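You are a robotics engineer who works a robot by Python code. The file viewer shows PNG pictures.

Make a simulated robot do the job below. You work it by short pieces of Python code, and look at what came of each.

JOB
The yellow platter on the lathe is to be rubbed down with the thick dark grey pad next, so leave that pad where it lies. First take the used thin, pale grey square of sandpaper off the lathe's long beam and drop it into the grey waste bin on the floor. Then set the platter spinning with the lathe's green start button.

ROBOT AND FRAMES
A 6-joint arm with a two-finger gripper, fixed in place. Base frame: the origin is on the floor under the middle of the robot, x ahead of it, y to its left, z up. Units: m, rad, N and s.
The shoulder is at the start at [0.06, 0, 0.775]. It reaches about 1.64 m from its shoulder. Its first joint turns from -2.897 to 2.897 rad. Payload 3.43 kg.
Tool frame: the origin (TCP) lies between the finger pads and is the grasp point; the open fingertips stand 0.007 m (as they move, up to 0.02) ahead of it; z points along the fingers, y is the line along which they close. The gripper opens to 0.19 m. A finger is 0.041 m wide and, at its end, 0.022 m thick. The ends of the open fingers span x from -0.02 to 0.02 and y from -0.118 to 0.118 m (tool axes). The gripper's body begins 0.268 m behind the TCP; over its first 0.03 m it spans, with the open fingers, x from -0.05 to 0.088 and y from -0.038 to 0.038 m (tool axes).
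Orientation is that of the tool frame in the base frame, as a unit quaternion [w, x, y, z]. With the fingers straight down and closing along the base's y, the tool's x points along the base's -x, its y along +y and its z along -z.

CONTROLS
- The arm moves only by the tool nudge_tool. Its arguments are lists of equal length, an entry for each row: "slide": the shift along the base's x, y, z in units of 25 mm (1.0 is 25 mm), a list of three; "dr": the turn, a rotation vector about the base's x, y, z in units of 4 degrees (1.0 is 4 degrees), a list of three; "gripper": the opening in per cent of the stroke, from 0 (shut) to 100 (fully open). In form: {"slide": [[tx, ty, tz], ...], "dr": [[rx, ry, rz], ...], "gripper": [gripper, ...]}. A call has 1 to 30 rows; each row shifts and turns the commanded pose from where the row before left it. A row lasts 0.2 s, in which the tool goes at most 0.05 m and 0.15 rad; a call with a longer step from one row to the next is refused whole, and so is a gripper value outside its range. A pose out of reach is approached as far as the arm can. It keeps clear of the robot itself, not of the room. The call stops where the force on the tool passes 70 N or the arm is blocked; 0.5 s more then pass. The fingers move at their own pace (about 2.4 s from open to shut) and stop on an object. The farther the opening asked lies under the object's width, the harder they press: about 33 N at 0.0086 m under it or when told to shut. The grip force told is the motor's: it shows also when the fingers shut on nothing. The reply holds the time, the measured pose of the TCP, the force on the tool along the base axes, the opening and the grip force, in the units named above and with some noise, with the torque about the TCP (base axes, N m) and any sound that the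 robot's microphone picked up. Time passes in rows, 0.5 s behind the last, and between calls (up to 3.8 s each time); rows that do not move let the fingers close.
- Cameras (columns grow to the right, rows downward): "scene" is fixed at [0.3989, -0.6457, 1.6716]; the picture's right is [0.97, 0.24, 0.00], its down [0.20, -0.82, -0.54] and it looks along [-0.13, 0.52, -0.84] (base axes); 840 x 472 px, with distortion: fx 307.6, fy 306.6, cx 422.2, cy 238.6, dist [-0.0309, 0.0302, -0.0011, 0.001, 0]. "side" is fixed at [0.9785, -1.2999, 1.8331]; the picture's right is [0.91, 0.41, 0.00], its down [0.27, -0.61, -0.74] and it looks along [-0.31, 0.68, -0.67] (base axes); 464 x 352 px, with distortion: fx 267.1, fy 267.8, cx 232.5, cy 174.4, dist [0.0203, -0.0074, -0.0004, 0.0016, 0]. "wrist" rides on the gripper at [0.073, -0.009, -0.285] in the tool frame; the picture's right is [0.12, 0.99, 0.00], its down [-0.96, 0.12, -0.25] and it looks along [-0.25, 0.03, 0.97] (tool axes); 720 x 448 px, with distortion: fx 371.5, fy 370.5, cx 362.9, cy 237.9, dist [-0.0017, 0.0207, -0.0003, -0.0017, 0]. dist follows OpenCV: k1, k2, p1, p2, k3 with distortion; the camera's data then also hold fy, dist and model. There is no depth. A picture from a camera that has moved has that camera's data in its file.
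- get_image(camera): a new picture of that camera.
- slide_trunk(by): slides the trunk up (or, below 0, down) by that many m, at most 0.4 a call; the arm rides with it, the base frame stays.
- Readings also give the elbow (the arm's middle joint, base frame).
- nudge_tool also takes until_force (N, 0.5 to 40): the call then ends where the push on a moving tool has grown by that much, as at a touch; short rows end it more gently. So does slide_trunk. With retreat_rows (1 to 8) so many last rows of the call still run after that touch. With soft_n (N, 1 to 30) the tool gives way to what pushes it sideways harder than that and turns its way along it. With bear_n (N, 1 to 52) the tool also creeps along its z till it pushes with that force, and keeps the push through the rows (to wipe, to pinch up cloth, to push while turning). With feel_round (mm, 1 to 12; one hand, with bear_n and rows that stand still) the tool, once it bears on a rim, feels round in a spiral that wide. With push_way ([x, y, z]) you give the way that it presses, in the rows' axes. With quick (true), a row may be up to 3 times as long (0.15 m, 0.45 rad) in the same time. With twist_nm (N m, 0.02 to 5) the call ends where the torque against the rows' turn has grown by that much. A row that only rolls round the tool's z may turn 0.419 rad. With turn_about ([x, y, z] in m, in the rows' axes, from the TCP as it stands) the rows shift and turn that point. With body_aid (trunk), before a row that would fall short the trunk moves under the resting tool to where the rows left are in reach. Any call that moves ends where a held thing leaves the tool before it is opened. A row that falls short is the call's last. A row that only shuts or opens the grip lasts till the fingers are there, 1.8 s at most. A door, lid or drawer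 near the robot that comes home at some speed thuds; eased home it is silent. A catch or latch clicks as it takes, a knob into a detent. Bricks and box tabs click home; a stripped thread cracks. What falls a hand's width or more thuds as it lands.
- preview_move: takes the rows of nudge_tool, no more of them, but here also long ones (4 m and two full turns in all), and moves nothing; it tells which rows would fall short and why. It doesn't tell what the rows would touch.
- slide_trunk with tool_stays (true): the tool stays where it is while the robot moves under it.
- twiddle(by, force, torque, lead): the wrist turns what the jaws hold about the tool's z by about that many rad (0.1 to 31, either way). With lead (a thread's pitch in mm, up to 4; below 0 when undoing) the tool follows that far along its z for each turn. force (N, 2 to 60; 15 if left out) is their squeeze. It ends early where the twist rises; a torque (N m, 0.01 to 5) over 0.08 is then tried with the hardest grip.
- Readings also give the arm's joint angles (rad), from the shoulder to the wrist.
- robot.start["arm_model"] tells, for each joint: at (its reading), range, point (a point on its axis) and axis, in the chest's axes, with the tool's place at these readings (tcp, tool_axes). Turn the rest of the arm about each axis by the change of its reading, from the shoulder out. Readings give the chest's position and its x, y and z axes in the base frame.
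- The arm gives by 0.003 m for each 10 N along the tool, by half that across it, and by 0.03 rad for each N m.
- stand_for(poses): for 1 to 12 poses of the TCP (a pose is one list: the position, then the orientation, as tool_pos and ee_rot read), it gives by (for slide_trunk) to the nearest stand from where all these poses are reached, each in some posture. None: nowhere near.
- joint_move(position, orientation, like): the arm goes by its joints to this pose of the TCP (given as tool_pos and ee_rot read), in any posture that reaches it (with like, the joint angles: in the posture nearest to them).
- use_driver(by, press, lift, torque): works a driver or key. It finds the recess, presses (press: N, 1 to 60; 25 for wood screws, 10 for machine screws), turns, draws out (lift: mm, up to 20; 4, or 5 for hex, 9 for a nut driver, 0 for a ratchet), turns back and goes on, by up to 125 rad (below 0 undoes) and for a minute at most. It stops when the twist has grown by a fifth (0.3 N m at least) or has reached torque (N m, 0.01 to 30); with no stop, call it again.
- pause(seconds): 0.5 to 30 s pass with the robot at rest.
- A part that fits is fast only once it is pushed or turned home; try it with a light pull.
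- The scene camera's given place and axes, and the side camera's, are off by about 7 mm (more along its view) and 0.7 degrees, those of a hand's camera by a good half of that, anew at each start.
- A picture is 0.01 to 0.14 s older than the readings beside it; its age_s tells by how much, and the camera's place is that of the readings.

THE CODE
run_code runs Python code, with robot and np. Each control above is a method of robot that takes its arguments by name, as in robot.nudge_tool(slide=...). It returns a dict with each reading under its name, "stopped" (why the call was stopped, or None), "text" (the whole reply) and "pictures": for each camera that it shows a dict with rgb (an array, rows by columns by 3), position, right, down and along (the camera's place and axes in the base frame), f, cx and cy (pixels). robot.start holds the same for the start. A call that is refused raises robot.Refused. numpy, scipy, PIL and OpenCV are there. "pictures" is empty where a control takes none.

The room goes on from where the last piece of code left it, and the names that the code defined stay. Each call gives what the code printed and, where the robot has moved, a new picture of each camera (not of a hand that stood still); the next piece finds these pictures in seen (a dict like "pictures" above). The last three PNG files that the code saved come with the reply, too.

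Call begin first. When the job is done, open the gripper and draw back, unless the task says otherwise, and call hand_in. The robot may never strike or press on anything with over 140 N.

Request:
begin()

```text
The code runs in /workdir/runs/start0.
clock: 0.0
tool_pos: [0.5291, -0.2573, 1.2891]
ee_rot: [0.0, 0.0, 1.0, 0.0]
ft_force: [0.3, -0.4, 0.0]
moment: [0.0, 0.01, 0.01]
width: 0.1899
gripper_force: 0.0
joint angles: [0.503, 0.033, 0.0, 1.182, 0.0, 1.925, -0.504]
elbow: [0.123, -0.035, 1.4813]
trunk travel left (down, up): [-0.15, 0.09]
chest position: [0.0004, -0.001, 0.7746]
chest axes: [[1.0, 0.0, 0.0], [0.0, 1.0, 0.0], [0.0, 0.0, 1.0]]
at 0 s; pictures: scene, wrist, side
```

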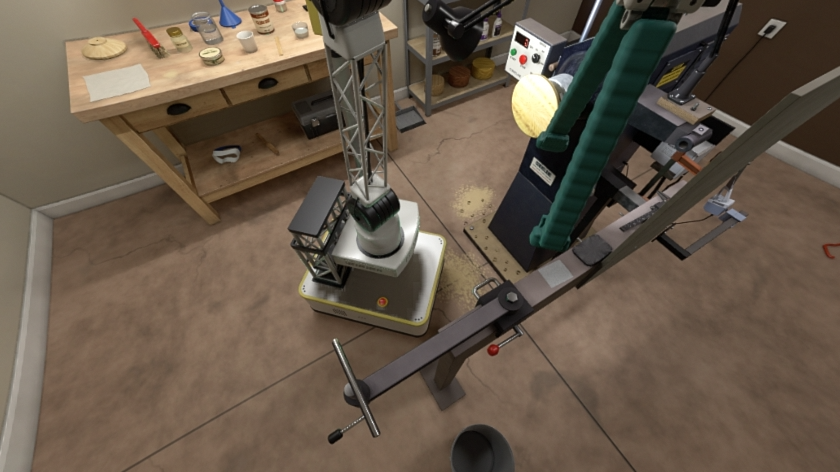

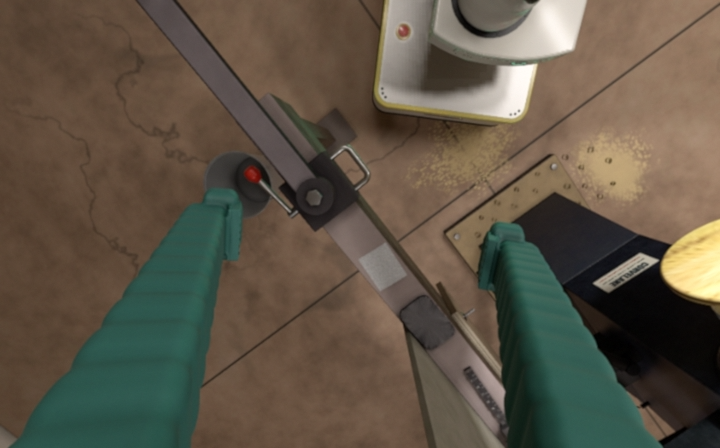

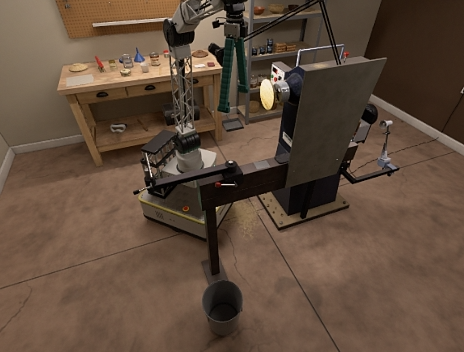

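```python
import cv2, numpy as np
from PIL import Image
S=robot.start
print(S.keys())
for k,v in S['pictures'].items():
    print(k,{a:b for a,b in v.items() if a!='rgb'})
print(S['arm_model'])
def up(rgb,box,s,name):
    x0,y0,x1,y1=box
    im=cv2.resize(np.ascontiguousarray(rgb[y0:y1,x0:x1]),None,fx=s,fy=s,interpolation=cv2.INTER_CUBIC)
    Image.fromarray(im).save(name)
P0=S['pictures']
up(P0['scene']['rgb'],(420,0,840,360),3,'a.png')
up(P0['side']['rgb'],(120,0,420,352),3.5,'b.png')
up(P0['wrist']['rgb'],(280,160,520,400),4,'c.png')
```

```text
dict_keys(['stopped', 'text', 'clock', 'tool_pos', 'ee_rot', 'ft_force', 'moment', 'width', 'gripper_force', 'joint angles', 'elbow', 'trunk travel left (down, up)', 'chest position', 'chest axes', 'pictures', 'arm_model'])
scene {'position': array([ 0.3989, -0.6457,  1.6716]), 'right': array([0.9703, 0.242 , 0.    ]), 'down': array([ 0.2044, -0.8197, -0.535 ]), 'along': array([-0.1295,  0.5191, -0.8449]), 'f': 307.6, 'cx': 422.2, 'cy': 238.6, 'fy': 306.6, 'dist': array([-0.0309,  0.0302, -0.0011,  0.001 ,  0.    ]), 'model': 'radial', 'age_s': 0.044}
wrist {'position': array([ 0.4558, -0.2669,  1.5748]), 'right': array([-1.198e-01,  9.928e-01,  6.000e-04]), 'down': array([0.962 , 0.1158, 0.2473]), 'along': array([ 0.2454,  0.0301, -0.9689]), 'f': 371.5, 'cx': 362.9, 'cy': 237.9, 'fy': 370.5, 'dist': array([-0.0017,  0.0207, -0.0003, -0.0017,  0.    ]), 'model': 'radial', 'age_s': 0.032}
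side {'position': array([ 0.9785, -1.2999,  1.8331]), 'right': array([0.9114, 0.4115, 0.    ]), 'down': array([ 0.2749, -0.6088, -0.7441]), 'along': array([-0.3062,  0.6782, -0.668 ]), 'f': 267.1, 'cx': 232.5, 'cy': 174.4, 'fy': 267.8, 'dist': array([ 0.0203, -0.0074, -0.0004,  0.0016,  0.    ]), 'model': 'radial', 'age_s': 0.028}
{'at': [0.50213, 0.03386, 0.0, 1.18194, -0.00052, 1.92457, -0.50405], 'range': [[-2.86234, 2.86234], [-1.46608, 2.05949], [0.0, 0.0], [0.03491, 2.56563], [-2.86234, 2.86234], [-2.00713, 2.00713], [-3.00197, 3.00197]], 'point': [[0.06, 0.0, -0.2143], [0.06, 0.0, 0.0001], [0.0663, -0.0034, 0.2123], [0.1226, -0.0344, 0.7057], [0.2429, -0.1004, 0.8073], [0.5292, -0.2577, 0.9284], [0.5293, -0.2577, 0.8584]], 'axis': [[0.0, 0.0, -1.0], [0.4813, 0.8765, 0.0], [0.0, 0.0, 0.0], [0.4813, 0.8765, 0.0], [0.8219, -0.4513, 0.3476], [0.4815, 0.8765, -0.0004], [0.0009, -0.001, -1.0]], 'slides': [False, False, False, False, False, False, False], 'tcp': [0.5296, -0.2581, 0.5134], 'tool_axes': [[-1.0, -0.0017, -0.0009], [-0.0017, 1.0, -0.001], [0.0009, -0.001, -1.0]]}
at 0 s; pictures: a.png, b.png, c.png
```

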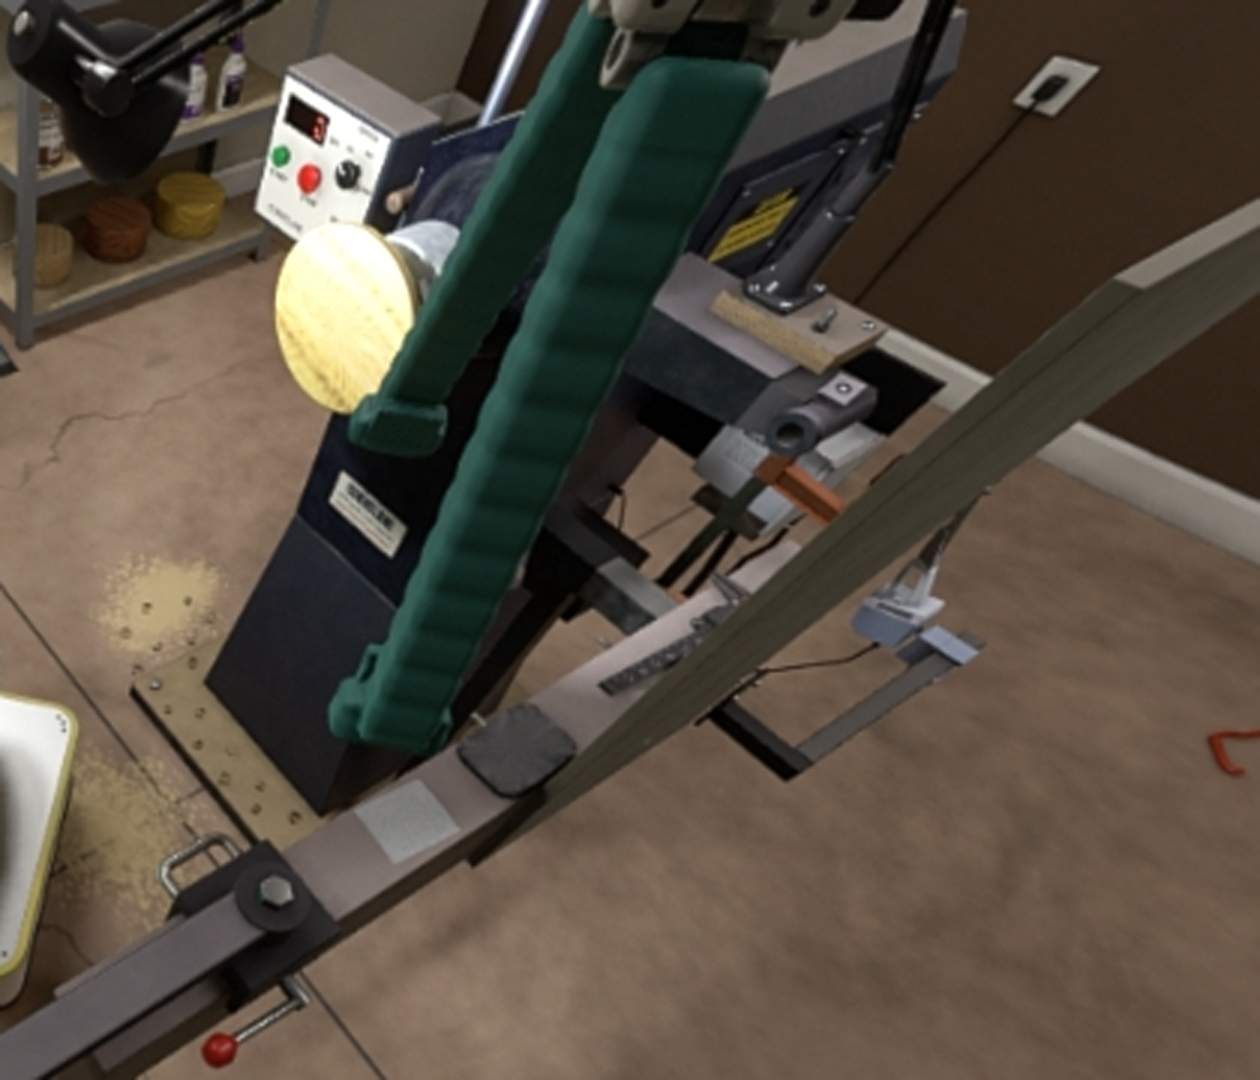

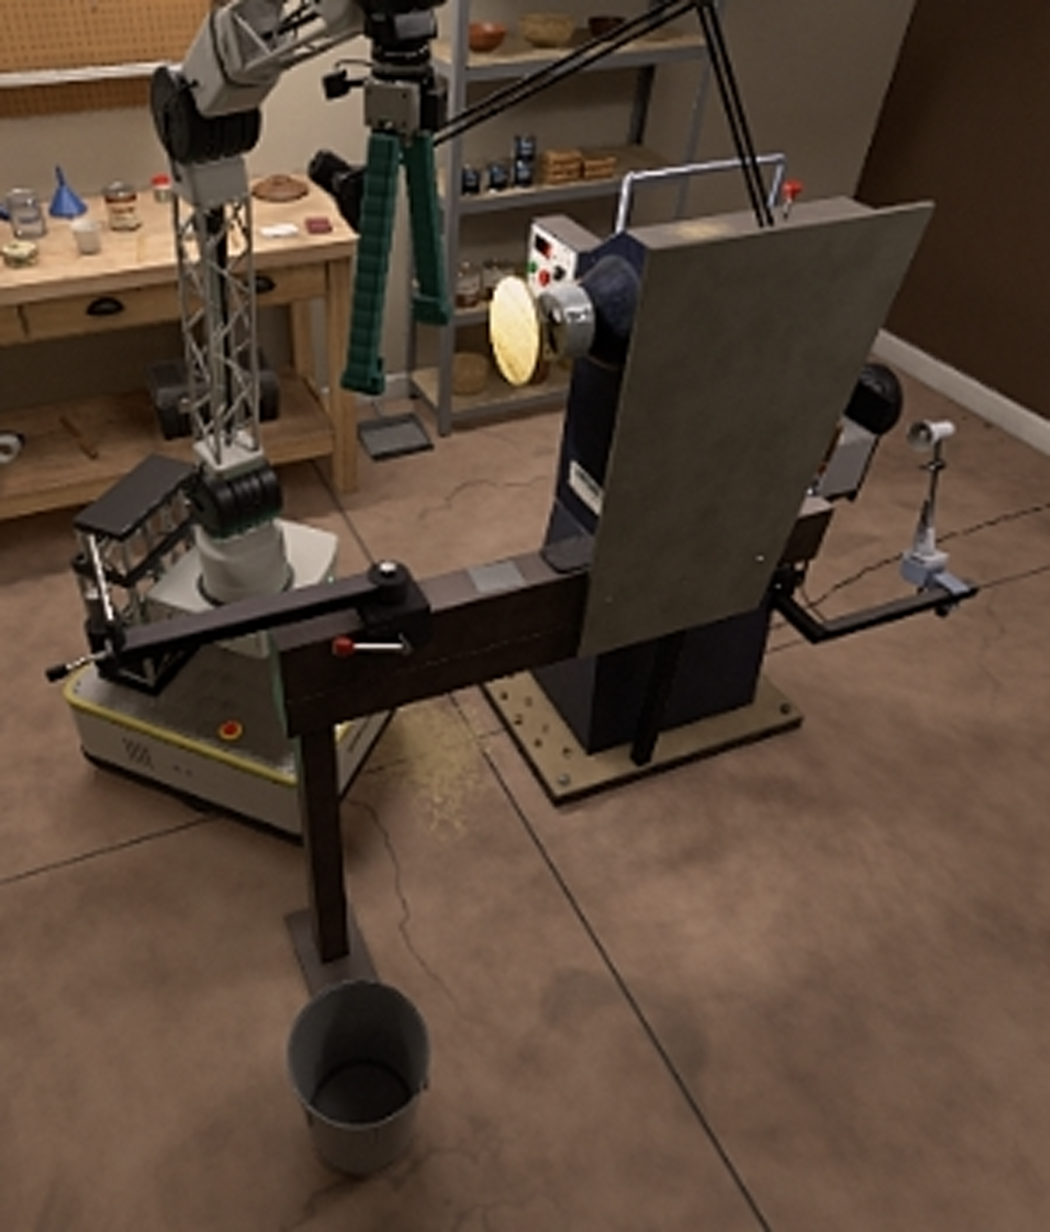

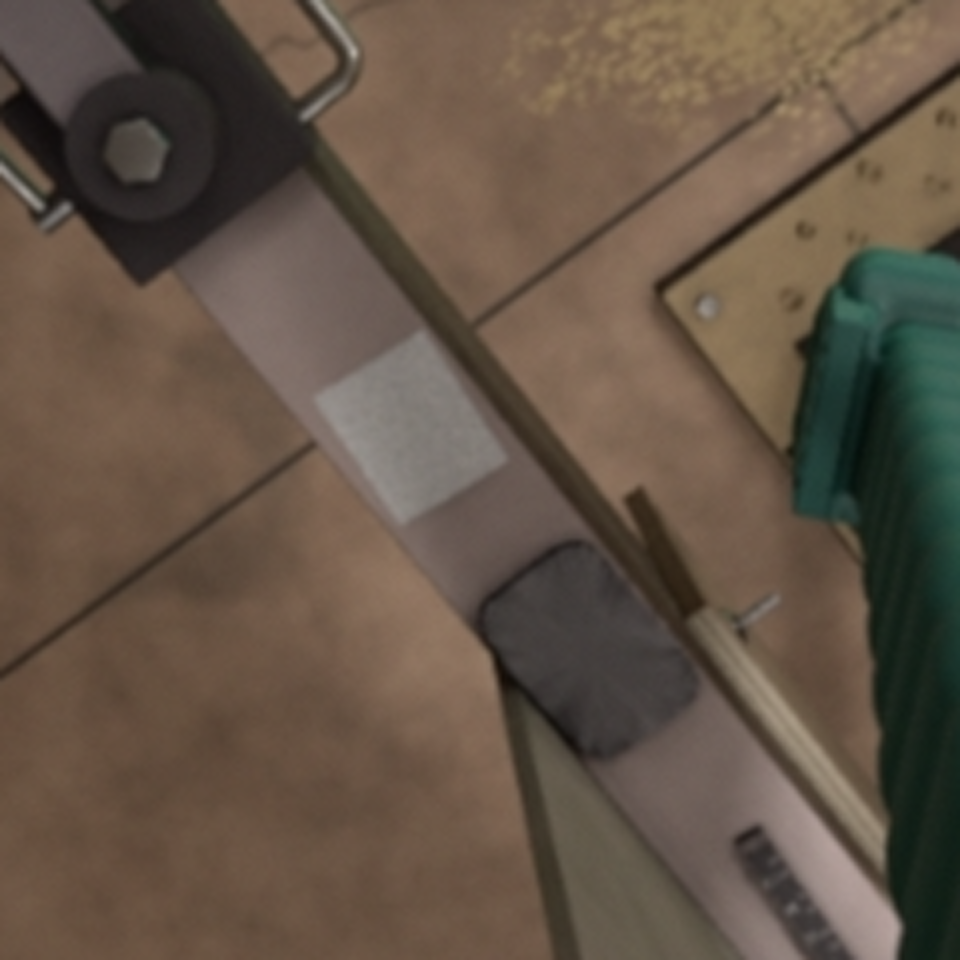

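```python
from scipy.spatial.transform import Rotation as Rot
def Kof(c): return np.array([[c['f'],0,c['cx']],[0,c['fy'],c['cy']],[0,0,1]])
def Rof(c): return np.array([c['right'],c['down'],c['along']])
def ray(c,uv):
    p=cv2.undistortPoints(np.array([[uv]],float),Kof(c),np.array(c['dist']))[0,0]
    d=Rof(c).T@np.array([p[0],p[1],1]); return np.array(c['position']),d/np.linalg.norm(d)
def tri(*obs):
    A=np.zeros((3,3));b=np.zeros(3);rs=[]
    for c,uv in obs:
        o,d=ray(c,uv);M=np.eye(3)-np.outer(d,d);A+=M;b+=M@o;rs.append((o,M))
    p=np.linalg.solve(A,b)
    return p,[round(float(np.linalg.norm(M@(p-o))),4) for o,M in rs]
def onz(c,uv,z):
    o,d=ray(c,uv);return o+d*(z-o[2])/d[2]
def proj(c,p):
    p=np.atleast_2d(np.array(p,float));q=(p-c['position'])@Rof(c).T
    return cv2.projectPoints(q,np.zeros(3),np.zeros(3),Kof(c),np.array(c['dist']))[0][:,0]
def un(uv,box,s): return ((uv[0]+.5)/s-.5+box[0],(uv[1]+.5)/s-.5+box[1])
np.set_printoptions(precision=4,suppress=True)
A_=lambda u,v:(P0['scene'],un((u,v),(420,0),3))
B_=lambda u,v:(P0['side'],un((u,v),(120,0),3.5))
C_=lambda u,v:(P0['wrist'],un((u,v),(280,160),4))
for c,a,b in [((315,398),(396,864),(481,594)),((422,330),(355,815),(468,569)),((510,460),(418,778),(511,561)),((402,525),(460,831),(526,584))]:
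    print('paper',tri(C_(*c),A_(*a),B_(*b)))
print('bolt',tri(C_(136,150),A_(276,890),B_(387,568)))
print('red knob',tri((P0['wrist'],(252,173)),A_(218,1050),B_(343,647)))
print('pad',tri(C_(590,648),A_(517,748)))
print('green',tri(A_(281,156),B_(533,266)))
print('red',tri(A_(310,177),B_(544,277)))
print('platter',tri(A_(345,318),B_(513,330)))
print('board top near',tri(A_(1115,280),B_(648,250)))
print('board bottom near',tri(A_(472,865),B_(578,657)))
print('bin rim',tri((P0['wrist'],(237,185)),(P0['scene'],(483,458)),B_(359,1052)))
print('bin bottom',tri((P0['scene'],(476,453)),B_(362,1097)))
print('lamp',tri(A_(120,110),B_(345,195)))
up(P0['scene']['rgb'],(300,300,560,472),4,'a.png')
up(P0['wrist']['rgb'],(180,80,400,260),4,'b.png')
```

```text
paper (array([ 0.6591, -0.2498,  0.9016]), [0.0092, 0.0081, 0.0116])
paper (array([ 0.6204, -0.2057,  0.9025]), [0.0088, 0.0049, 0.0102])
paper (array([ 0.6763, -0.1557,  0.9043]), [0.0109, 0.0075, 0.0134])
paper (array([ 0.7153, -0.2021,  0.9046]), [0.0107, 0.0068, 0.0119])
bolt (array([ 0.5408, -0.3352,  0.9755]), [0.0085, 0.0086, 0.0114])
red knob (array([ 0.5227, -0.4524,  0.9104]), [0.0073, 0.0086, 0.0088])
pad (array([ 0.7628, -0.106 ,  0.9287]), [0.0054, 0.0054])
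green (array([0.4362, 0.6222, 1.0582]), [0.0127, 0.0127])
red (array([0.4751, 0.5772, 1.0587]), [0.0135, 0.0135])
platter (array([0.5223, 0.2371, 1.0971]), [0.0129, 0.0129])
board top near (array([ 0.7905, -0.1382,  1.4059]), [0.0069, 0.0069])
board bottom near (array([ 0.7991, -0.1296,  0.7124]), [0.0077, 0.0077])
bin rim (array([ 0.6478, -0.6921,  0.2264]), [0.0101, 0.0169, 0.0125])
bin bottom (array([ 0.6437, -0.6788, -0.0057]), [0.0135, 0.0135])
lamp (array([0.308 , 0.0107, 1.3652]), [0.0111, 0.0111])
at 0 s; pictures: a.png, b.png
```

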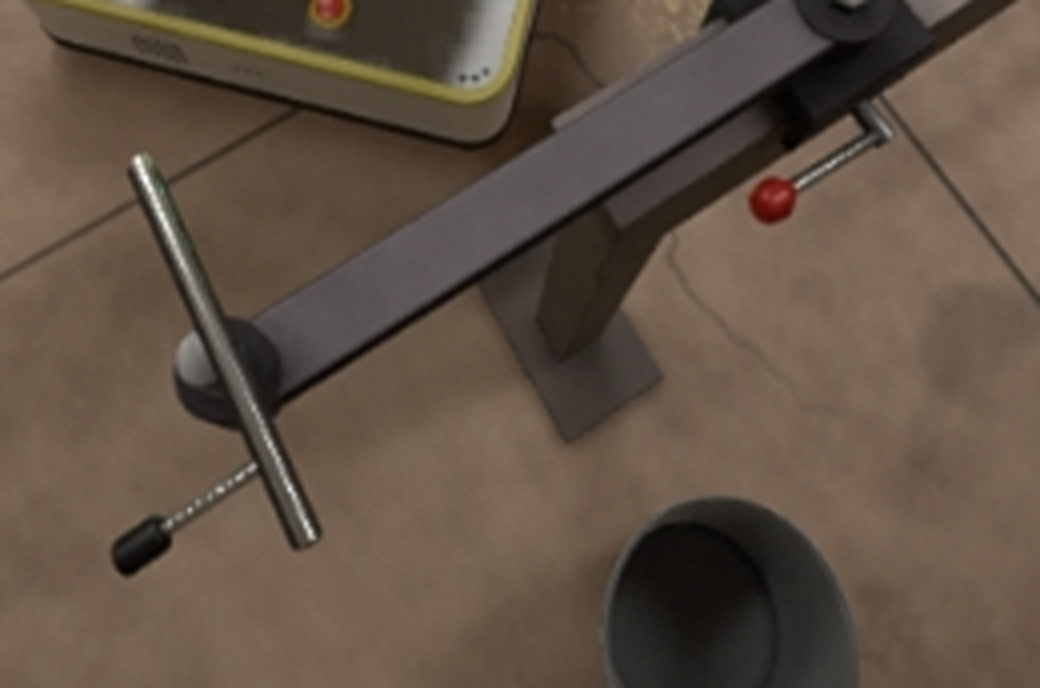

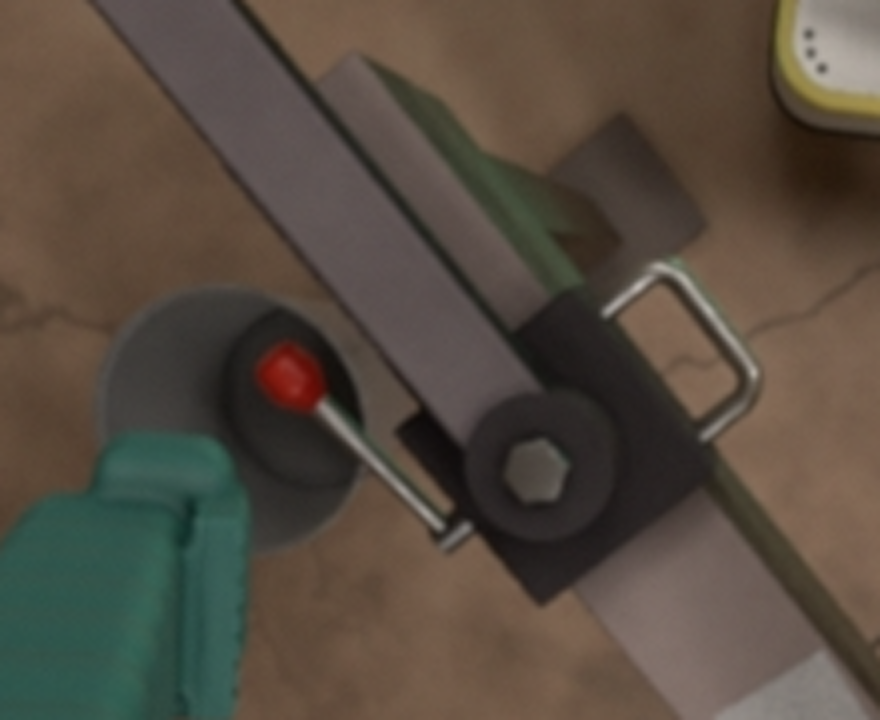

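```python
Cw=lambda u,v:un((u,v),(280,160),4)
w=P0['wrist']
for n,p in [('L1',(175,265)),('L2',(480,635)),('L3',(738,955)),('R1',(305,168)),('R2',(660,620)),('R3',(895,915))]:
    print(n,onz(w,Cw(*p),0.903))
last=S
def q2R(q): return Rot.from_quat([q[1],q[2],q[3],q[0]])
def R2q(R):
    q=R.as_quat(); return [q[3],q[0],q[1],q[2]]
RD=q2R([0,0,1,0])
def yawR(deg): return Rot.from_euler('z',deg,degrees=True)*RD
grip=100
def rep(r):
    global last
    last=r
    print('pos',np.array(r['tool_pos']),'rot',np.array(r['ee_rot']),'F',r['ft_force'],'M',r['moment'],'w',r['width'],'gf',r['gripper_force'],'stop',r['stopped'])
    print('   joints',r['joint angles'],'elbow',r['elbow'])
    t=[l for l in r['text'].split('\n') if 'sound' in l.lower() or 'heard' in l.lower()]
    if t: print(t)
    return r
def rows(pos=None,R=None,g=None,step=0.025,astep=0.08,frm=None,nmin=1):
    p0=np.array(last['tool_pos']) if frm is None else frm[0]
    R0=q2R(last['ee_rot']) if frm is None else frm[1]
    d=np.zeros(3) if pos is None else np.array(pos)-p0
    rv=np.zeros(3) if R is None else (R*R0.inv()).as_rotvec()
    n=int(max(nmin,np.ceil(np.linalg.norm(d)/step),np.ceil(np.linalg.norm(rv)/astep)))
    gg=grip if g is None else g
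    return dict(slide=[(d/n/0.025).tolist()]*n,dr=[(rv/n/np.radians(4)).tolist()]*n,gripper=[gg]*n)
def go(pos=None,R=None,g=None,step=0.025,astep=0.08,nmin=1,**kw):
    global grip
    if g is not None: grip=g
    a=rows(pos,R,g,step,astep,nmin=nmin)
    n=len(a['slide'])
    for i in range(0,n,30):
        r=robot.nudge_tool(**{k:v[i:i+30] for k,v in a.items()},**kw)
        if r['stopped']: break
    return rep(r)
print(robot.preview_move(**rows([0.62,-0.25,1.12],yawR(43)))['text'])
```

```text
L1 [ 0.6118 -0.3214  0.903 ]
L2 [ 0.7807 -0.1542  0.903 ]
L3 [0.9467 0.007  0.903 ]
R1 [ 0.5596 -0.2669  0.903 ]
R2 [ 0.7622 -0.0671  0.903 ]
R3 [0.913  0.0837 0.903 ]
every row is in reach
at 0 s; pictures: scene, wrist, side
```

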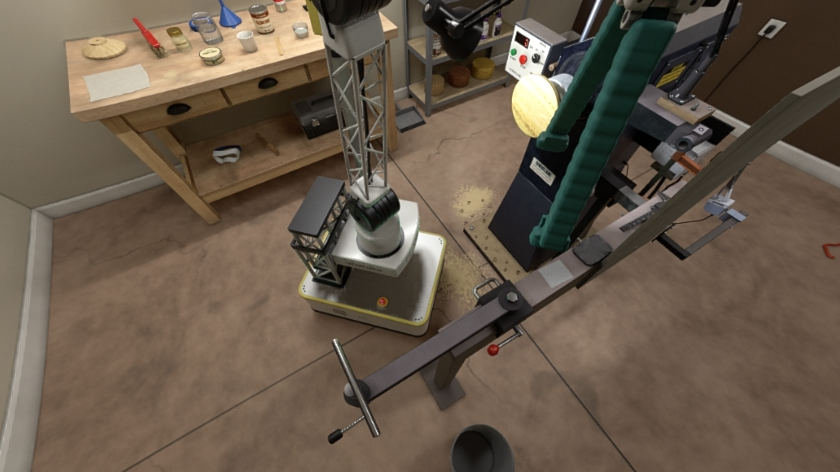

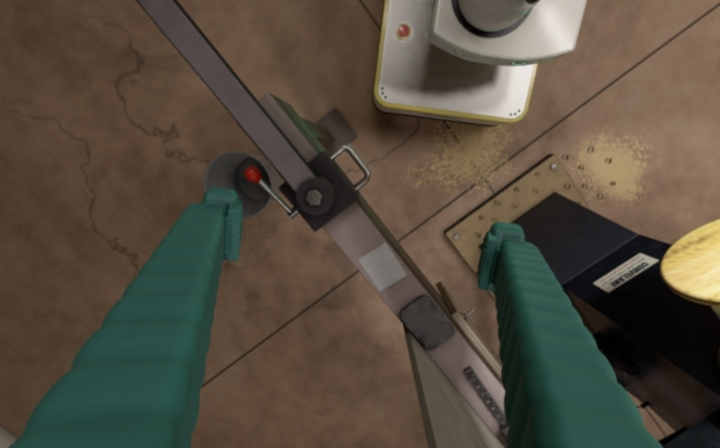

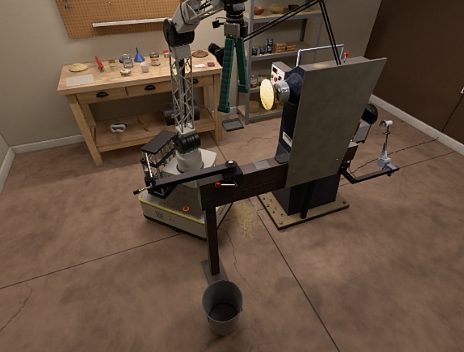

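```python
r=go([0.60,-0.27,1.12],yawR(45),g=60)
```

```text
pos [ 0.6016 -0.2695  1.1197] rot [ 0.    -0.384  0.923  0.002] F [0.3, 0.1, -0.3] M [-0.05, -0.03, 0.01] w 0.1138 gf 0.1 stop None
   joints [0.466, 0.066, 0.0, 1.487, 0.003, 1.59, -1.253] elbow [0.1429, -0.0436, 1.4773]
at 3 s; pictures: scene, wrist, side
```

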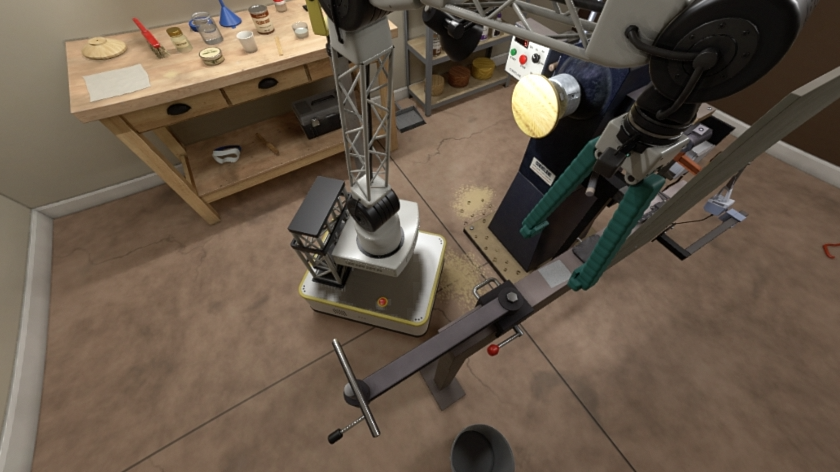

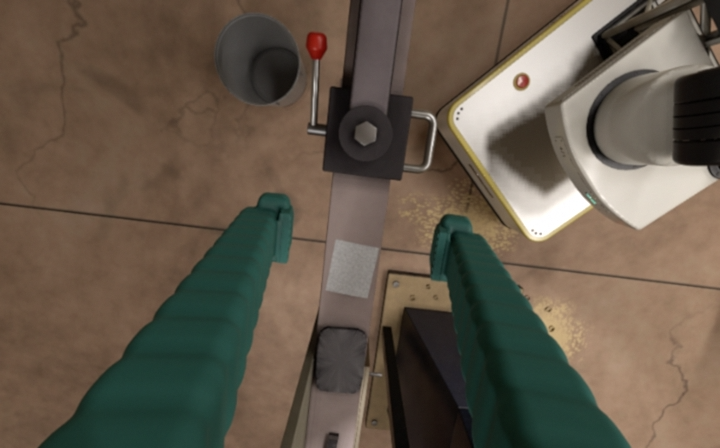

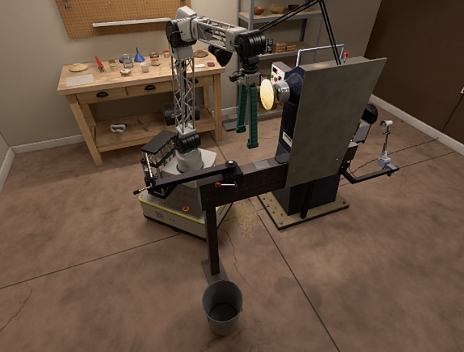

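```python
P1=seen
up(P1['wrist']['rgb'],(290,200,420,330),7,'a.png')
r=go([0.655,-0.215,1.00],yawR(45),g=60)
P2=r['pictures']
print(P2.keys())
up(robot.get_image(camera='wrist')['pictures']['wrist']['rgb'],(260,130,460,330),5,'b.png')
```

```text
pos [ 0.6519 -0.2153  1.    ] rot [ 0.001 -0.383  0.924 -0.001] F [-0.1, 0.0, 0.5] M [0.02, 0.01, 0.01] w 0.1138 gf 0.0 stop None
   joints [0.347, 0.101, 0.0, 1.677, -0.002, 1.363, -1.133] elbow [0.1754, -0.0404, 1.4747]
dict_keys([])
at 4 s; pictures: scene, wrist, side, a.png, b.png
```

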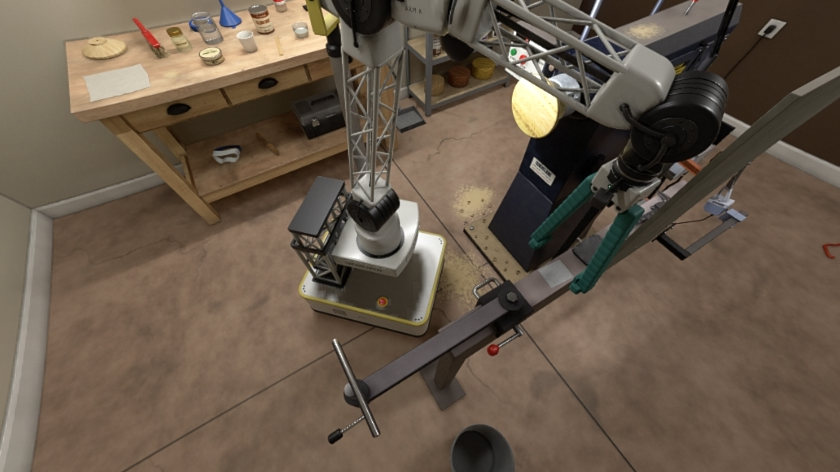

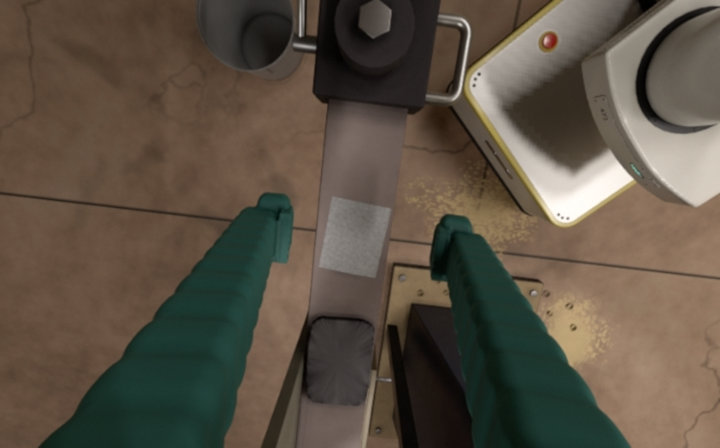

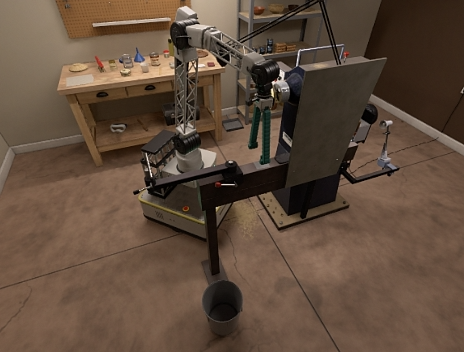

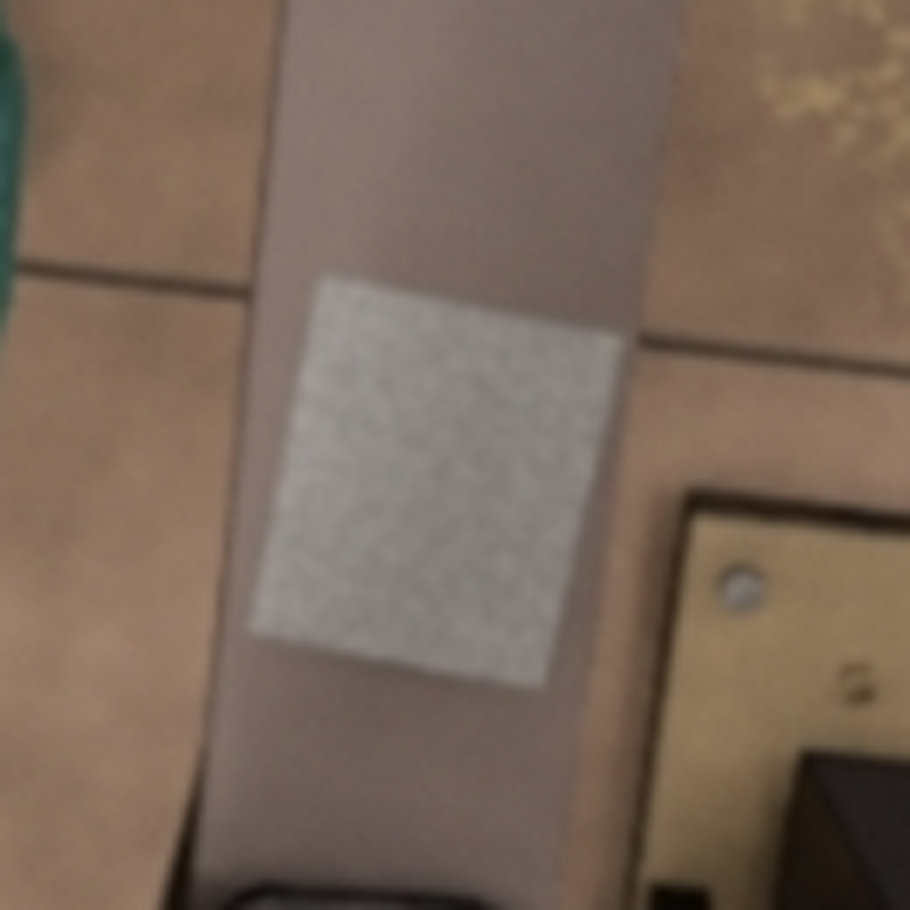

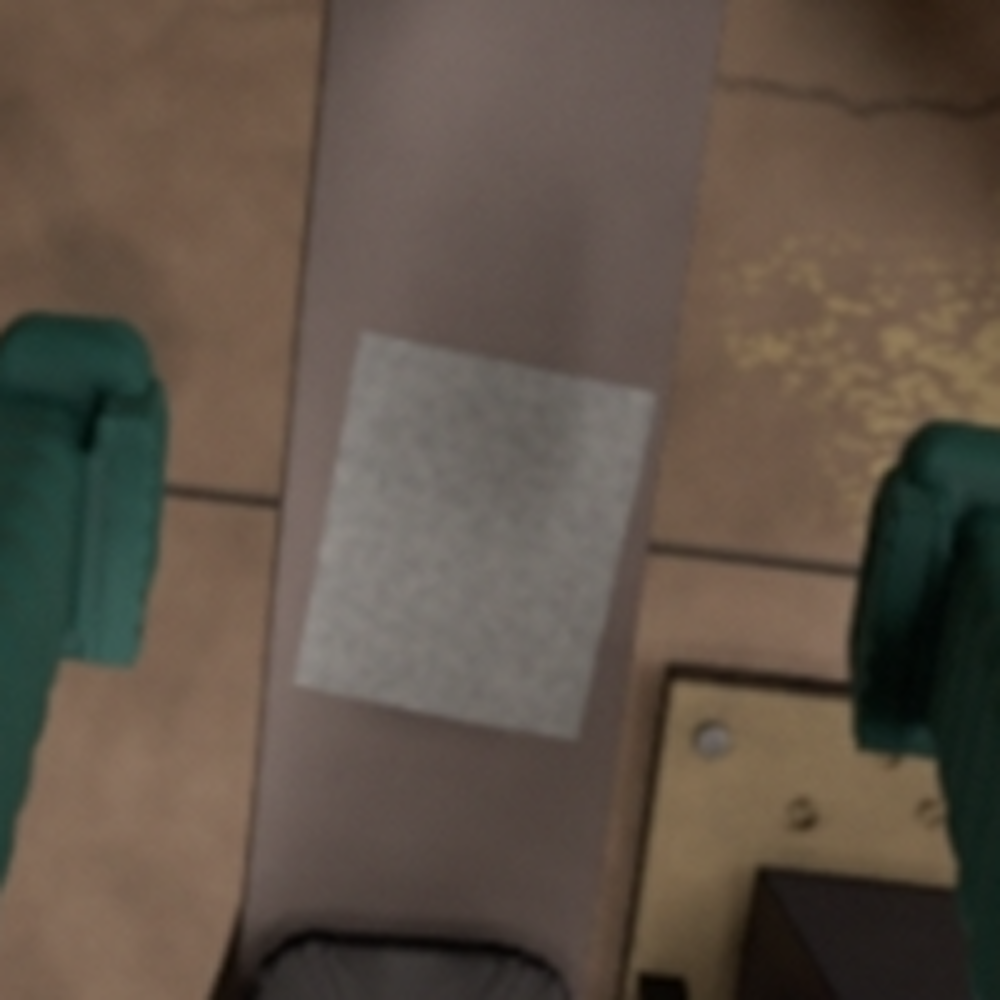

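```python
P2=seen
o1=lambda u,v:(P1['wrist'],un((u,v),(290,200),7))
o2=lambda u,v:(P2['wrist'],un((u,v),(260,130),5))
cs=[]
for c,a,b in [((315,398),(321,275),(362,330)),((422,330),(624,336),(656,393)),((510,460),(543,688),(577,738)),((402,525),(250,631),(294,684))]:
    p,e=tri(C_(*c),o1(*a),o2(*b));cs.append(p);print(p,e,onz(*o2(*b),0.90))
cs=np.array(cs);print(cs.mean(0),[np.linalg.norm(cs[i]-cs[(i+1)%4]) for i in range(4)])
print('bolt',tri(C_(136,150),(P1['wrist'],(366,133)),(P2['wrist'],(374,18))))
print('base screw',tri(C_(707,306),o1(741,588),o2(712,738)))
# finger pad positions in camera
print('TCP proj',proj(P2['wrist'],last['tool_pos']))
Rt=q2R(last['ee_rot']);pt=np.array(last['tool_pos'])
for y in (-.057,.057):
    for x in (-.02,.02):
        print(x,y,(proj(P2['wrist'],pt+Rt.apply([x,y,0.015]))[0]-(260,130))*5)
up(P1['wrist']['rgb'],(200,0,330,130),7,'a.png')
up(P2['side']['rgb'],(220,60,320,190),8,'b.png')
up(P2['scene']['rgb'],(500,150,680,320),6,'c.png')
```

```text
[ 0.6642 -0.2509  0.9142] [0.0011, 0.0005, 0.0007] [ 0.6658 -0.2505  0.9   ]
[ 0.625  -0.2054  0.9173] [0.0005, 0.0005, 0.0002] [ 0.6257 -0.2021  0.9   ]
[ 0.6836 -0.1556  0.9143] [0.0008, 0.0003, 0.0006] [ 0.6859 -0.1513  0.9   ]
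[ 0.7239 -0.2012  0.9105] [0.0005, 0.0001, 0.0004] [ 0.7268 -0.1995  0.9   ]
[ 0.6742 -0.2033  0.9141] [np.float64(0.060078433546971975), np.float64(0.07697427914252551), np.float64(0.06103781360757159), np.float64(0.07774968488777553)]
bolt (array([ 0.5474, -0.3349,  0.9886]), [0.0008, 0.0002, 0.0008])
base screw (array([0.782 , 0.1668, 0.07  ]), [0.0006, 0.0017, 0.0014])
TCP proj [[363.4967 237.1183]]
-0.02 -0.057 [166.053  589.2148]
0.02 -0.057 [183.7254 354.9925]
-0.02 0.057 [835.7568 664.8098]
0.02 0.057 [874.8275 436.0677]
at 4 s; pictures: a.png, b.png, c.png
```

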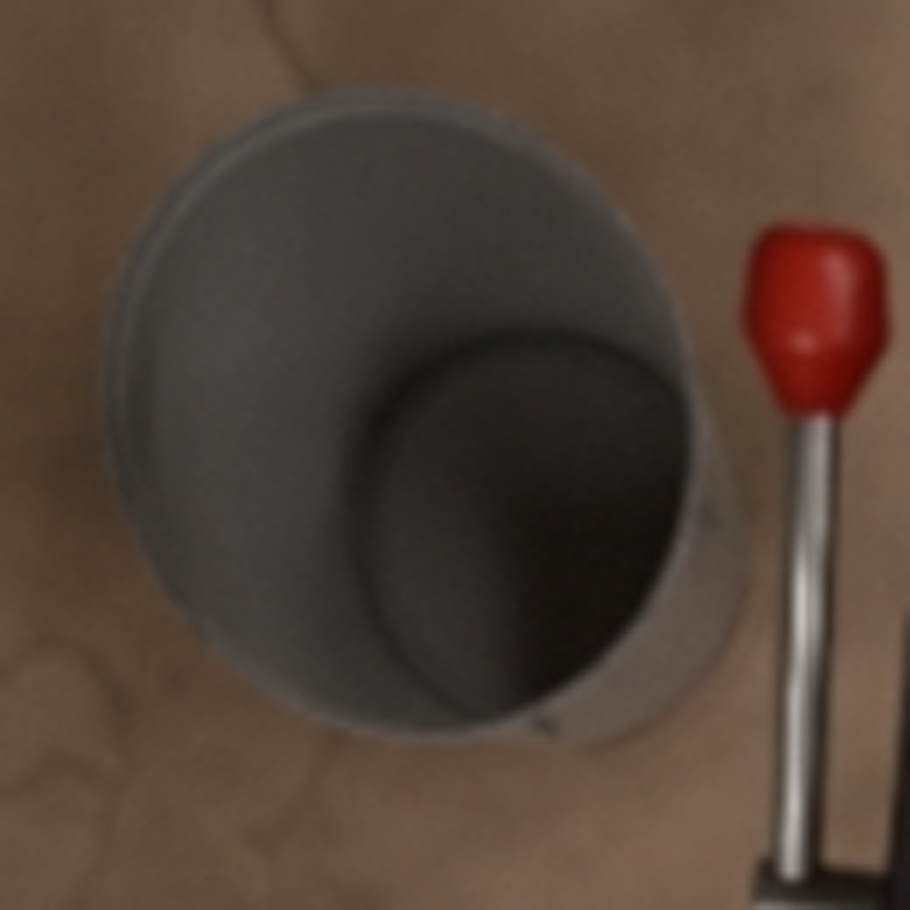

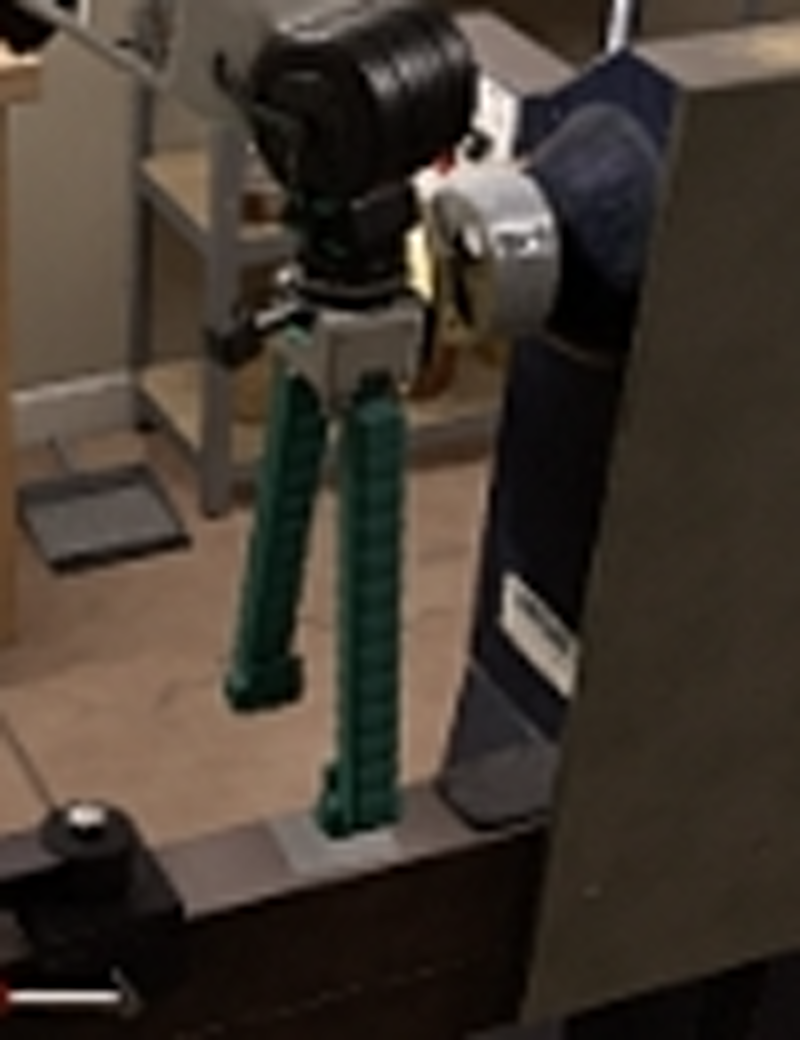

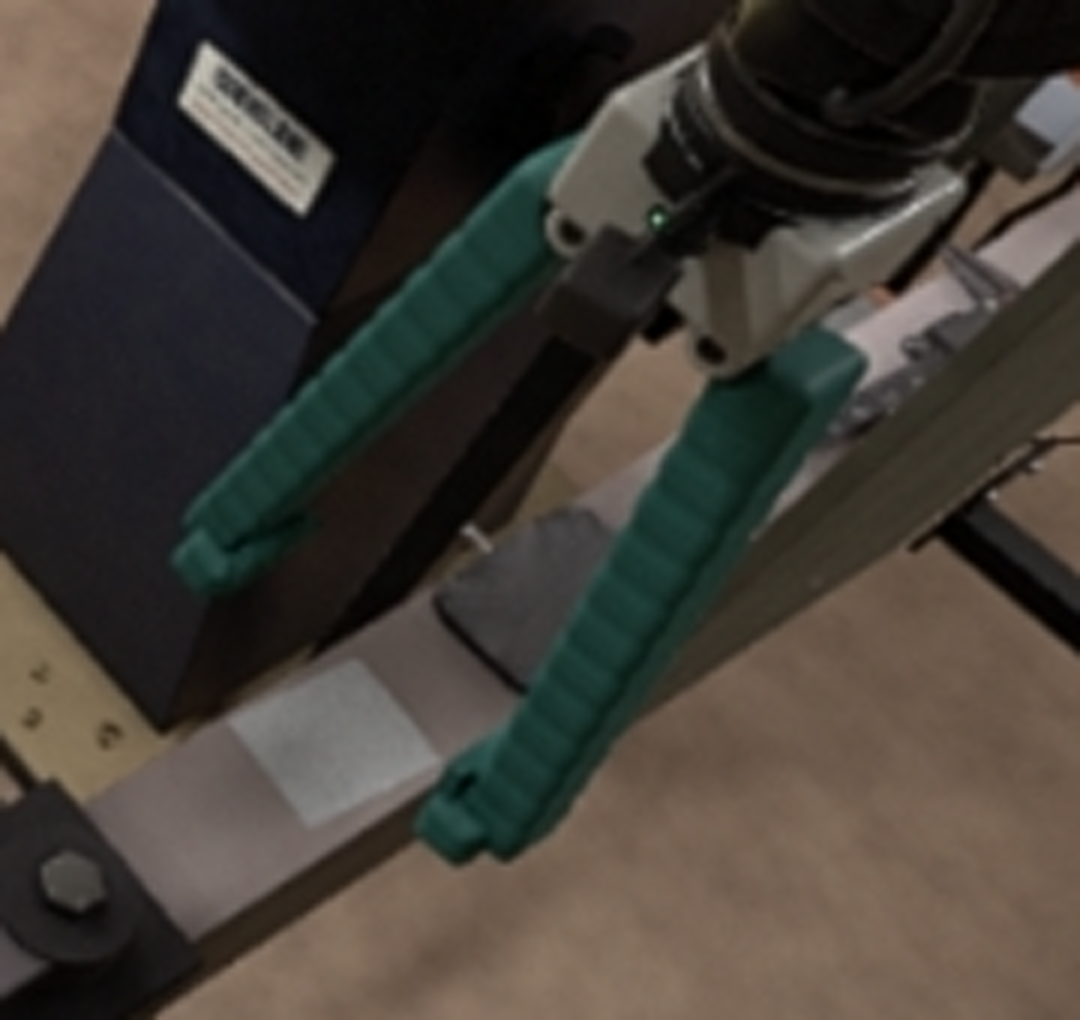

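```python
pc=np.array([0.674,-0.203,0.912])
u=np.array([np.cos(np.radians(40)),np.sin(np.radians(40)),0]);v=np.array([-u[1],u[0],0])
for p in [(310,937),(430,940),(500,948)]:
    for z in (0.912,0.93):
        q=onz(*o2(*p),z);print(z,q,(q-pc)@u,(q-pc)@v)
r=go([0.668,-0.208,0.99],yawR(-50),g=0)
r=rep(robot.pause(seconds=1))
Pc=robot.get_image(camera='wrist')['pictures']['wrist']
up(Pc['rgb'],(260,130,460,330),5,'a.png')
Rt=q2R(last['ee_rot']);pt=np.array(last['tool_pos'])
for z in (-0.02,0,0.02):
    for x in (-.02,.02):
        print(x,z,(proj(Pc,pt+Rt.apply([x,0,z]))[0]-(260,130))*5)
```

```text
0.912 [ 0.758  -0.1545  0.912 ] 0.09548461937120638 -0.016855417197926718
0.93 [ 0.7507 -0.1602  0.93  ] 0.08624473961787647 -0.01654438043169752
0.912 [ 0.7377 -0.1377  0.912 ] 0.09080440343091101 0.009077923191820405
0.93 [ 0.7314 -0.1442  0.93  ] 0.08179013665809884 0.008138825713230474
0.912 [ 0.7268 -0.1266  0.912 ] 0.08954863589772459 0.024530181792791508
0.93 [ 0.7211 -0.1337  0.93  ] 0.0805949042497045 0.022846197718546808
pos [ 0.6717 -0.2116  0.9901] rot [-0.001  0.424  0.906 -0.002] F [-0.6, -0.3, 0.5] M [0.03, -0.02, 0.03] w 0.0 gf 28.5 stop None
   joints [0.33, 0.127, 0.0, 1.665, -0.003, 1.351, 0.546] elbow [0.1901, -0.0436, 1.4716]
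pos [ 0.6717 -0.2116  0.9901] rot [ 0.     0.423  0.906 -0.002] F [0.2, -0.2, 0.0] M [0.0, 0.02, -0.02] w 0.0 gf 29.0 stop None
   joints [0.33, 0.127, 0.0, 1.665, -0.003, 1.351, 0.545] elbow [0.1865, -0.0452, 1.4721]
-0.02 -0.02 [503.239  710.9965]
0.02 -0.02 [535.8054 453.8943]
-0.02 0 [503.8645 669.5361]
0.02 0 [534.262  428.2052]
-0.02 0.02 [504.4116 633.1071]
0.02 0.02 [532.9108 405.7325]
at 10 s; pictures: scene, wrist, side, a.png
```

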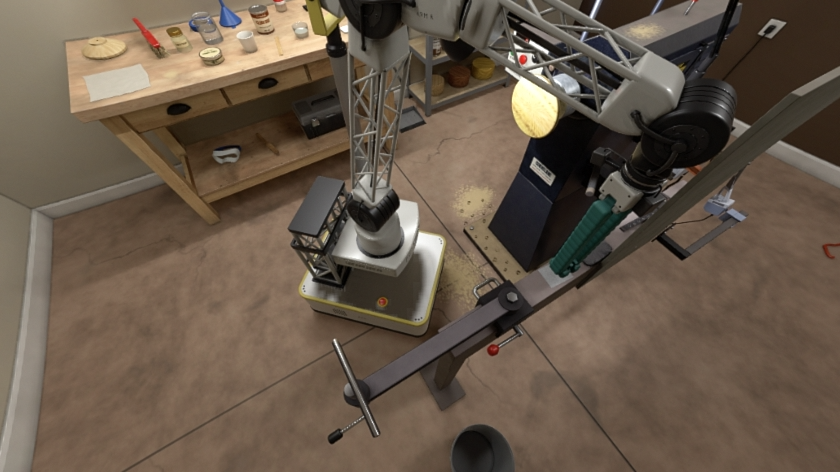

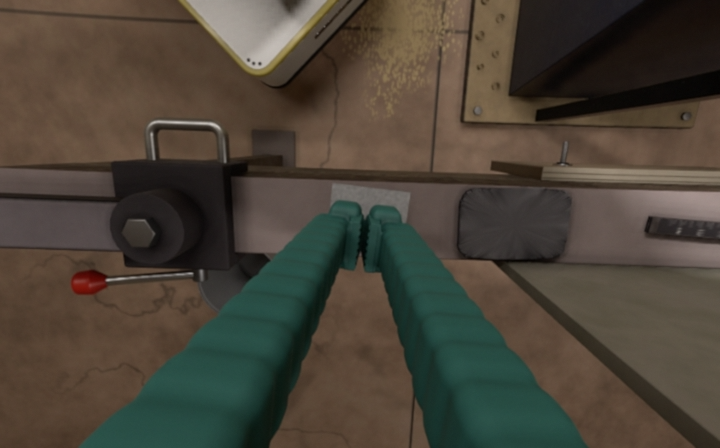

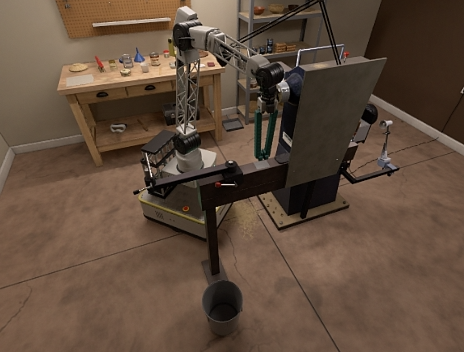

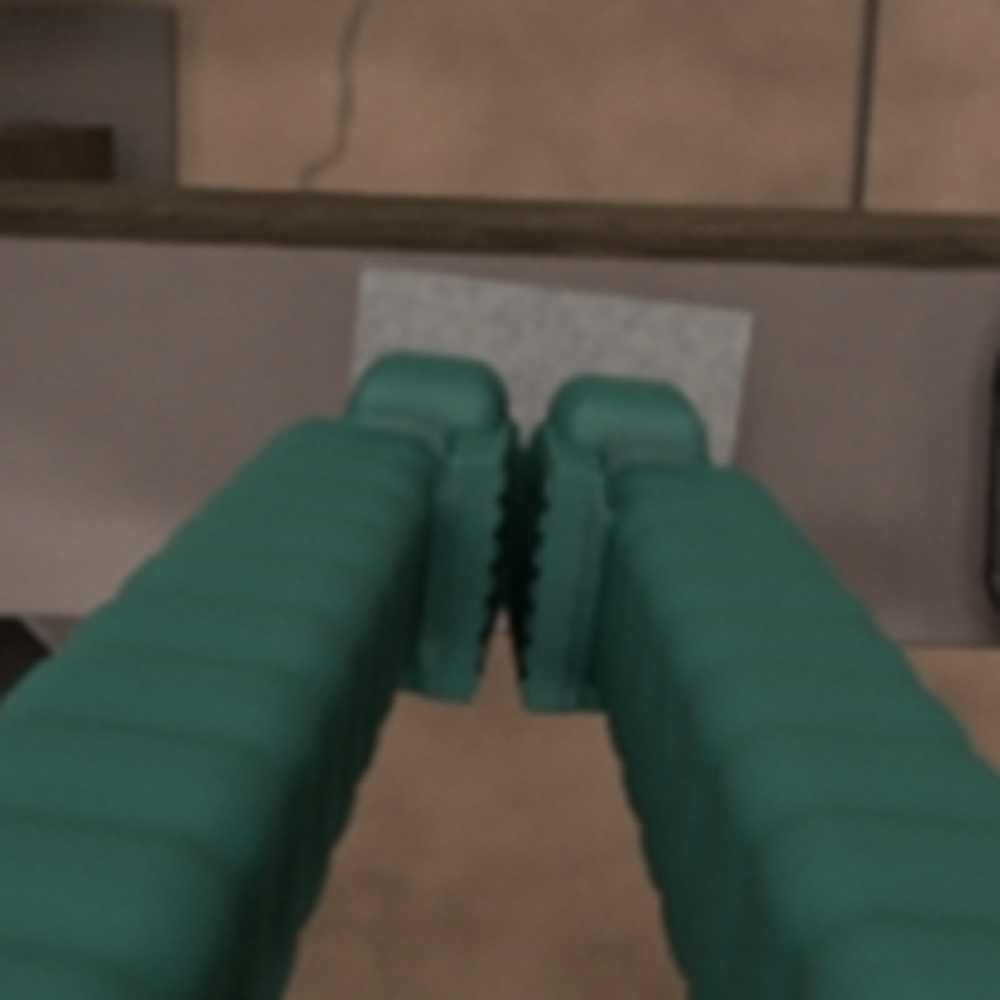

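```python
oc=lambda u_,v_:(Pc,un((u_,v_),(260,130),5))
print(tri(oc(362,267),o2(656,393),o1(624,336)),tri(oc(753,313),o2(577,738),o1(543,688)))
r=go(None,None,g=48,nmin=7)
r=go([0.674,-0.203,0.95],yawR(-50),step=0.01)
r=rep(robot.pause(seconds=0.5))
def wr(name='a.png',box=(260,130,460,330),s=5):
    P=robot.get_image(camera='wrist')['pictures']['wrist'];up(P['rgb'],box,s,name);return P
P3=wr('a.png',(240,150,490,330),4)
```

```text
(array([ 0.6238, -0.2071,  0.9241]), [0.0007, 0.0009, 0.0005]) (array([ 0.6806, -0.1592,  0.9244]), [0.0007, 0.0003, 0.0005])
pos [ 0.6721 -0.2117  0.9896] rot [ 0.     0.423  0.906 -0.002] F [-0.5, 0.2, 0.0] M [-0.02, -0.02, -0.03] w 0.0911 gf 0.1 stop None
   joints [0.33, 0.127, 0.0, 1.665, -0.003, 1.349, 0.545] elbow [0.1919, -0.0422, 1.4725]
pos [ 0.673  -0.2015  0.9502] rot [-0.001  0.423  0.906  0.004] F [-0.7, 0.1, -0.7] M [-0.04, 0.02, 0.01] w 0.0911 gf 0.1 stop None
   joints [0.323, 0.134, 0.0, 1.735, 0.009, 1.274, 0.548] elbow [0.1929, -0.0457, 1.471]
pos [ 0.6728 -0.2017  0.9502] rot [-0.001  0.423  0.906  0.004] F [0.3, -1.0, 0.2] M [-0.03, 0.0, 0.01] w 0.0911 gf 0.0 stop None
   joints [0.323, 0.133, 0.0, 1.735, 0.009, 1.274, 0.548] elbow [0.1929, -0.0457, 1.471]
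at 14 s; pictures: scene, wrist, side, a.png
```

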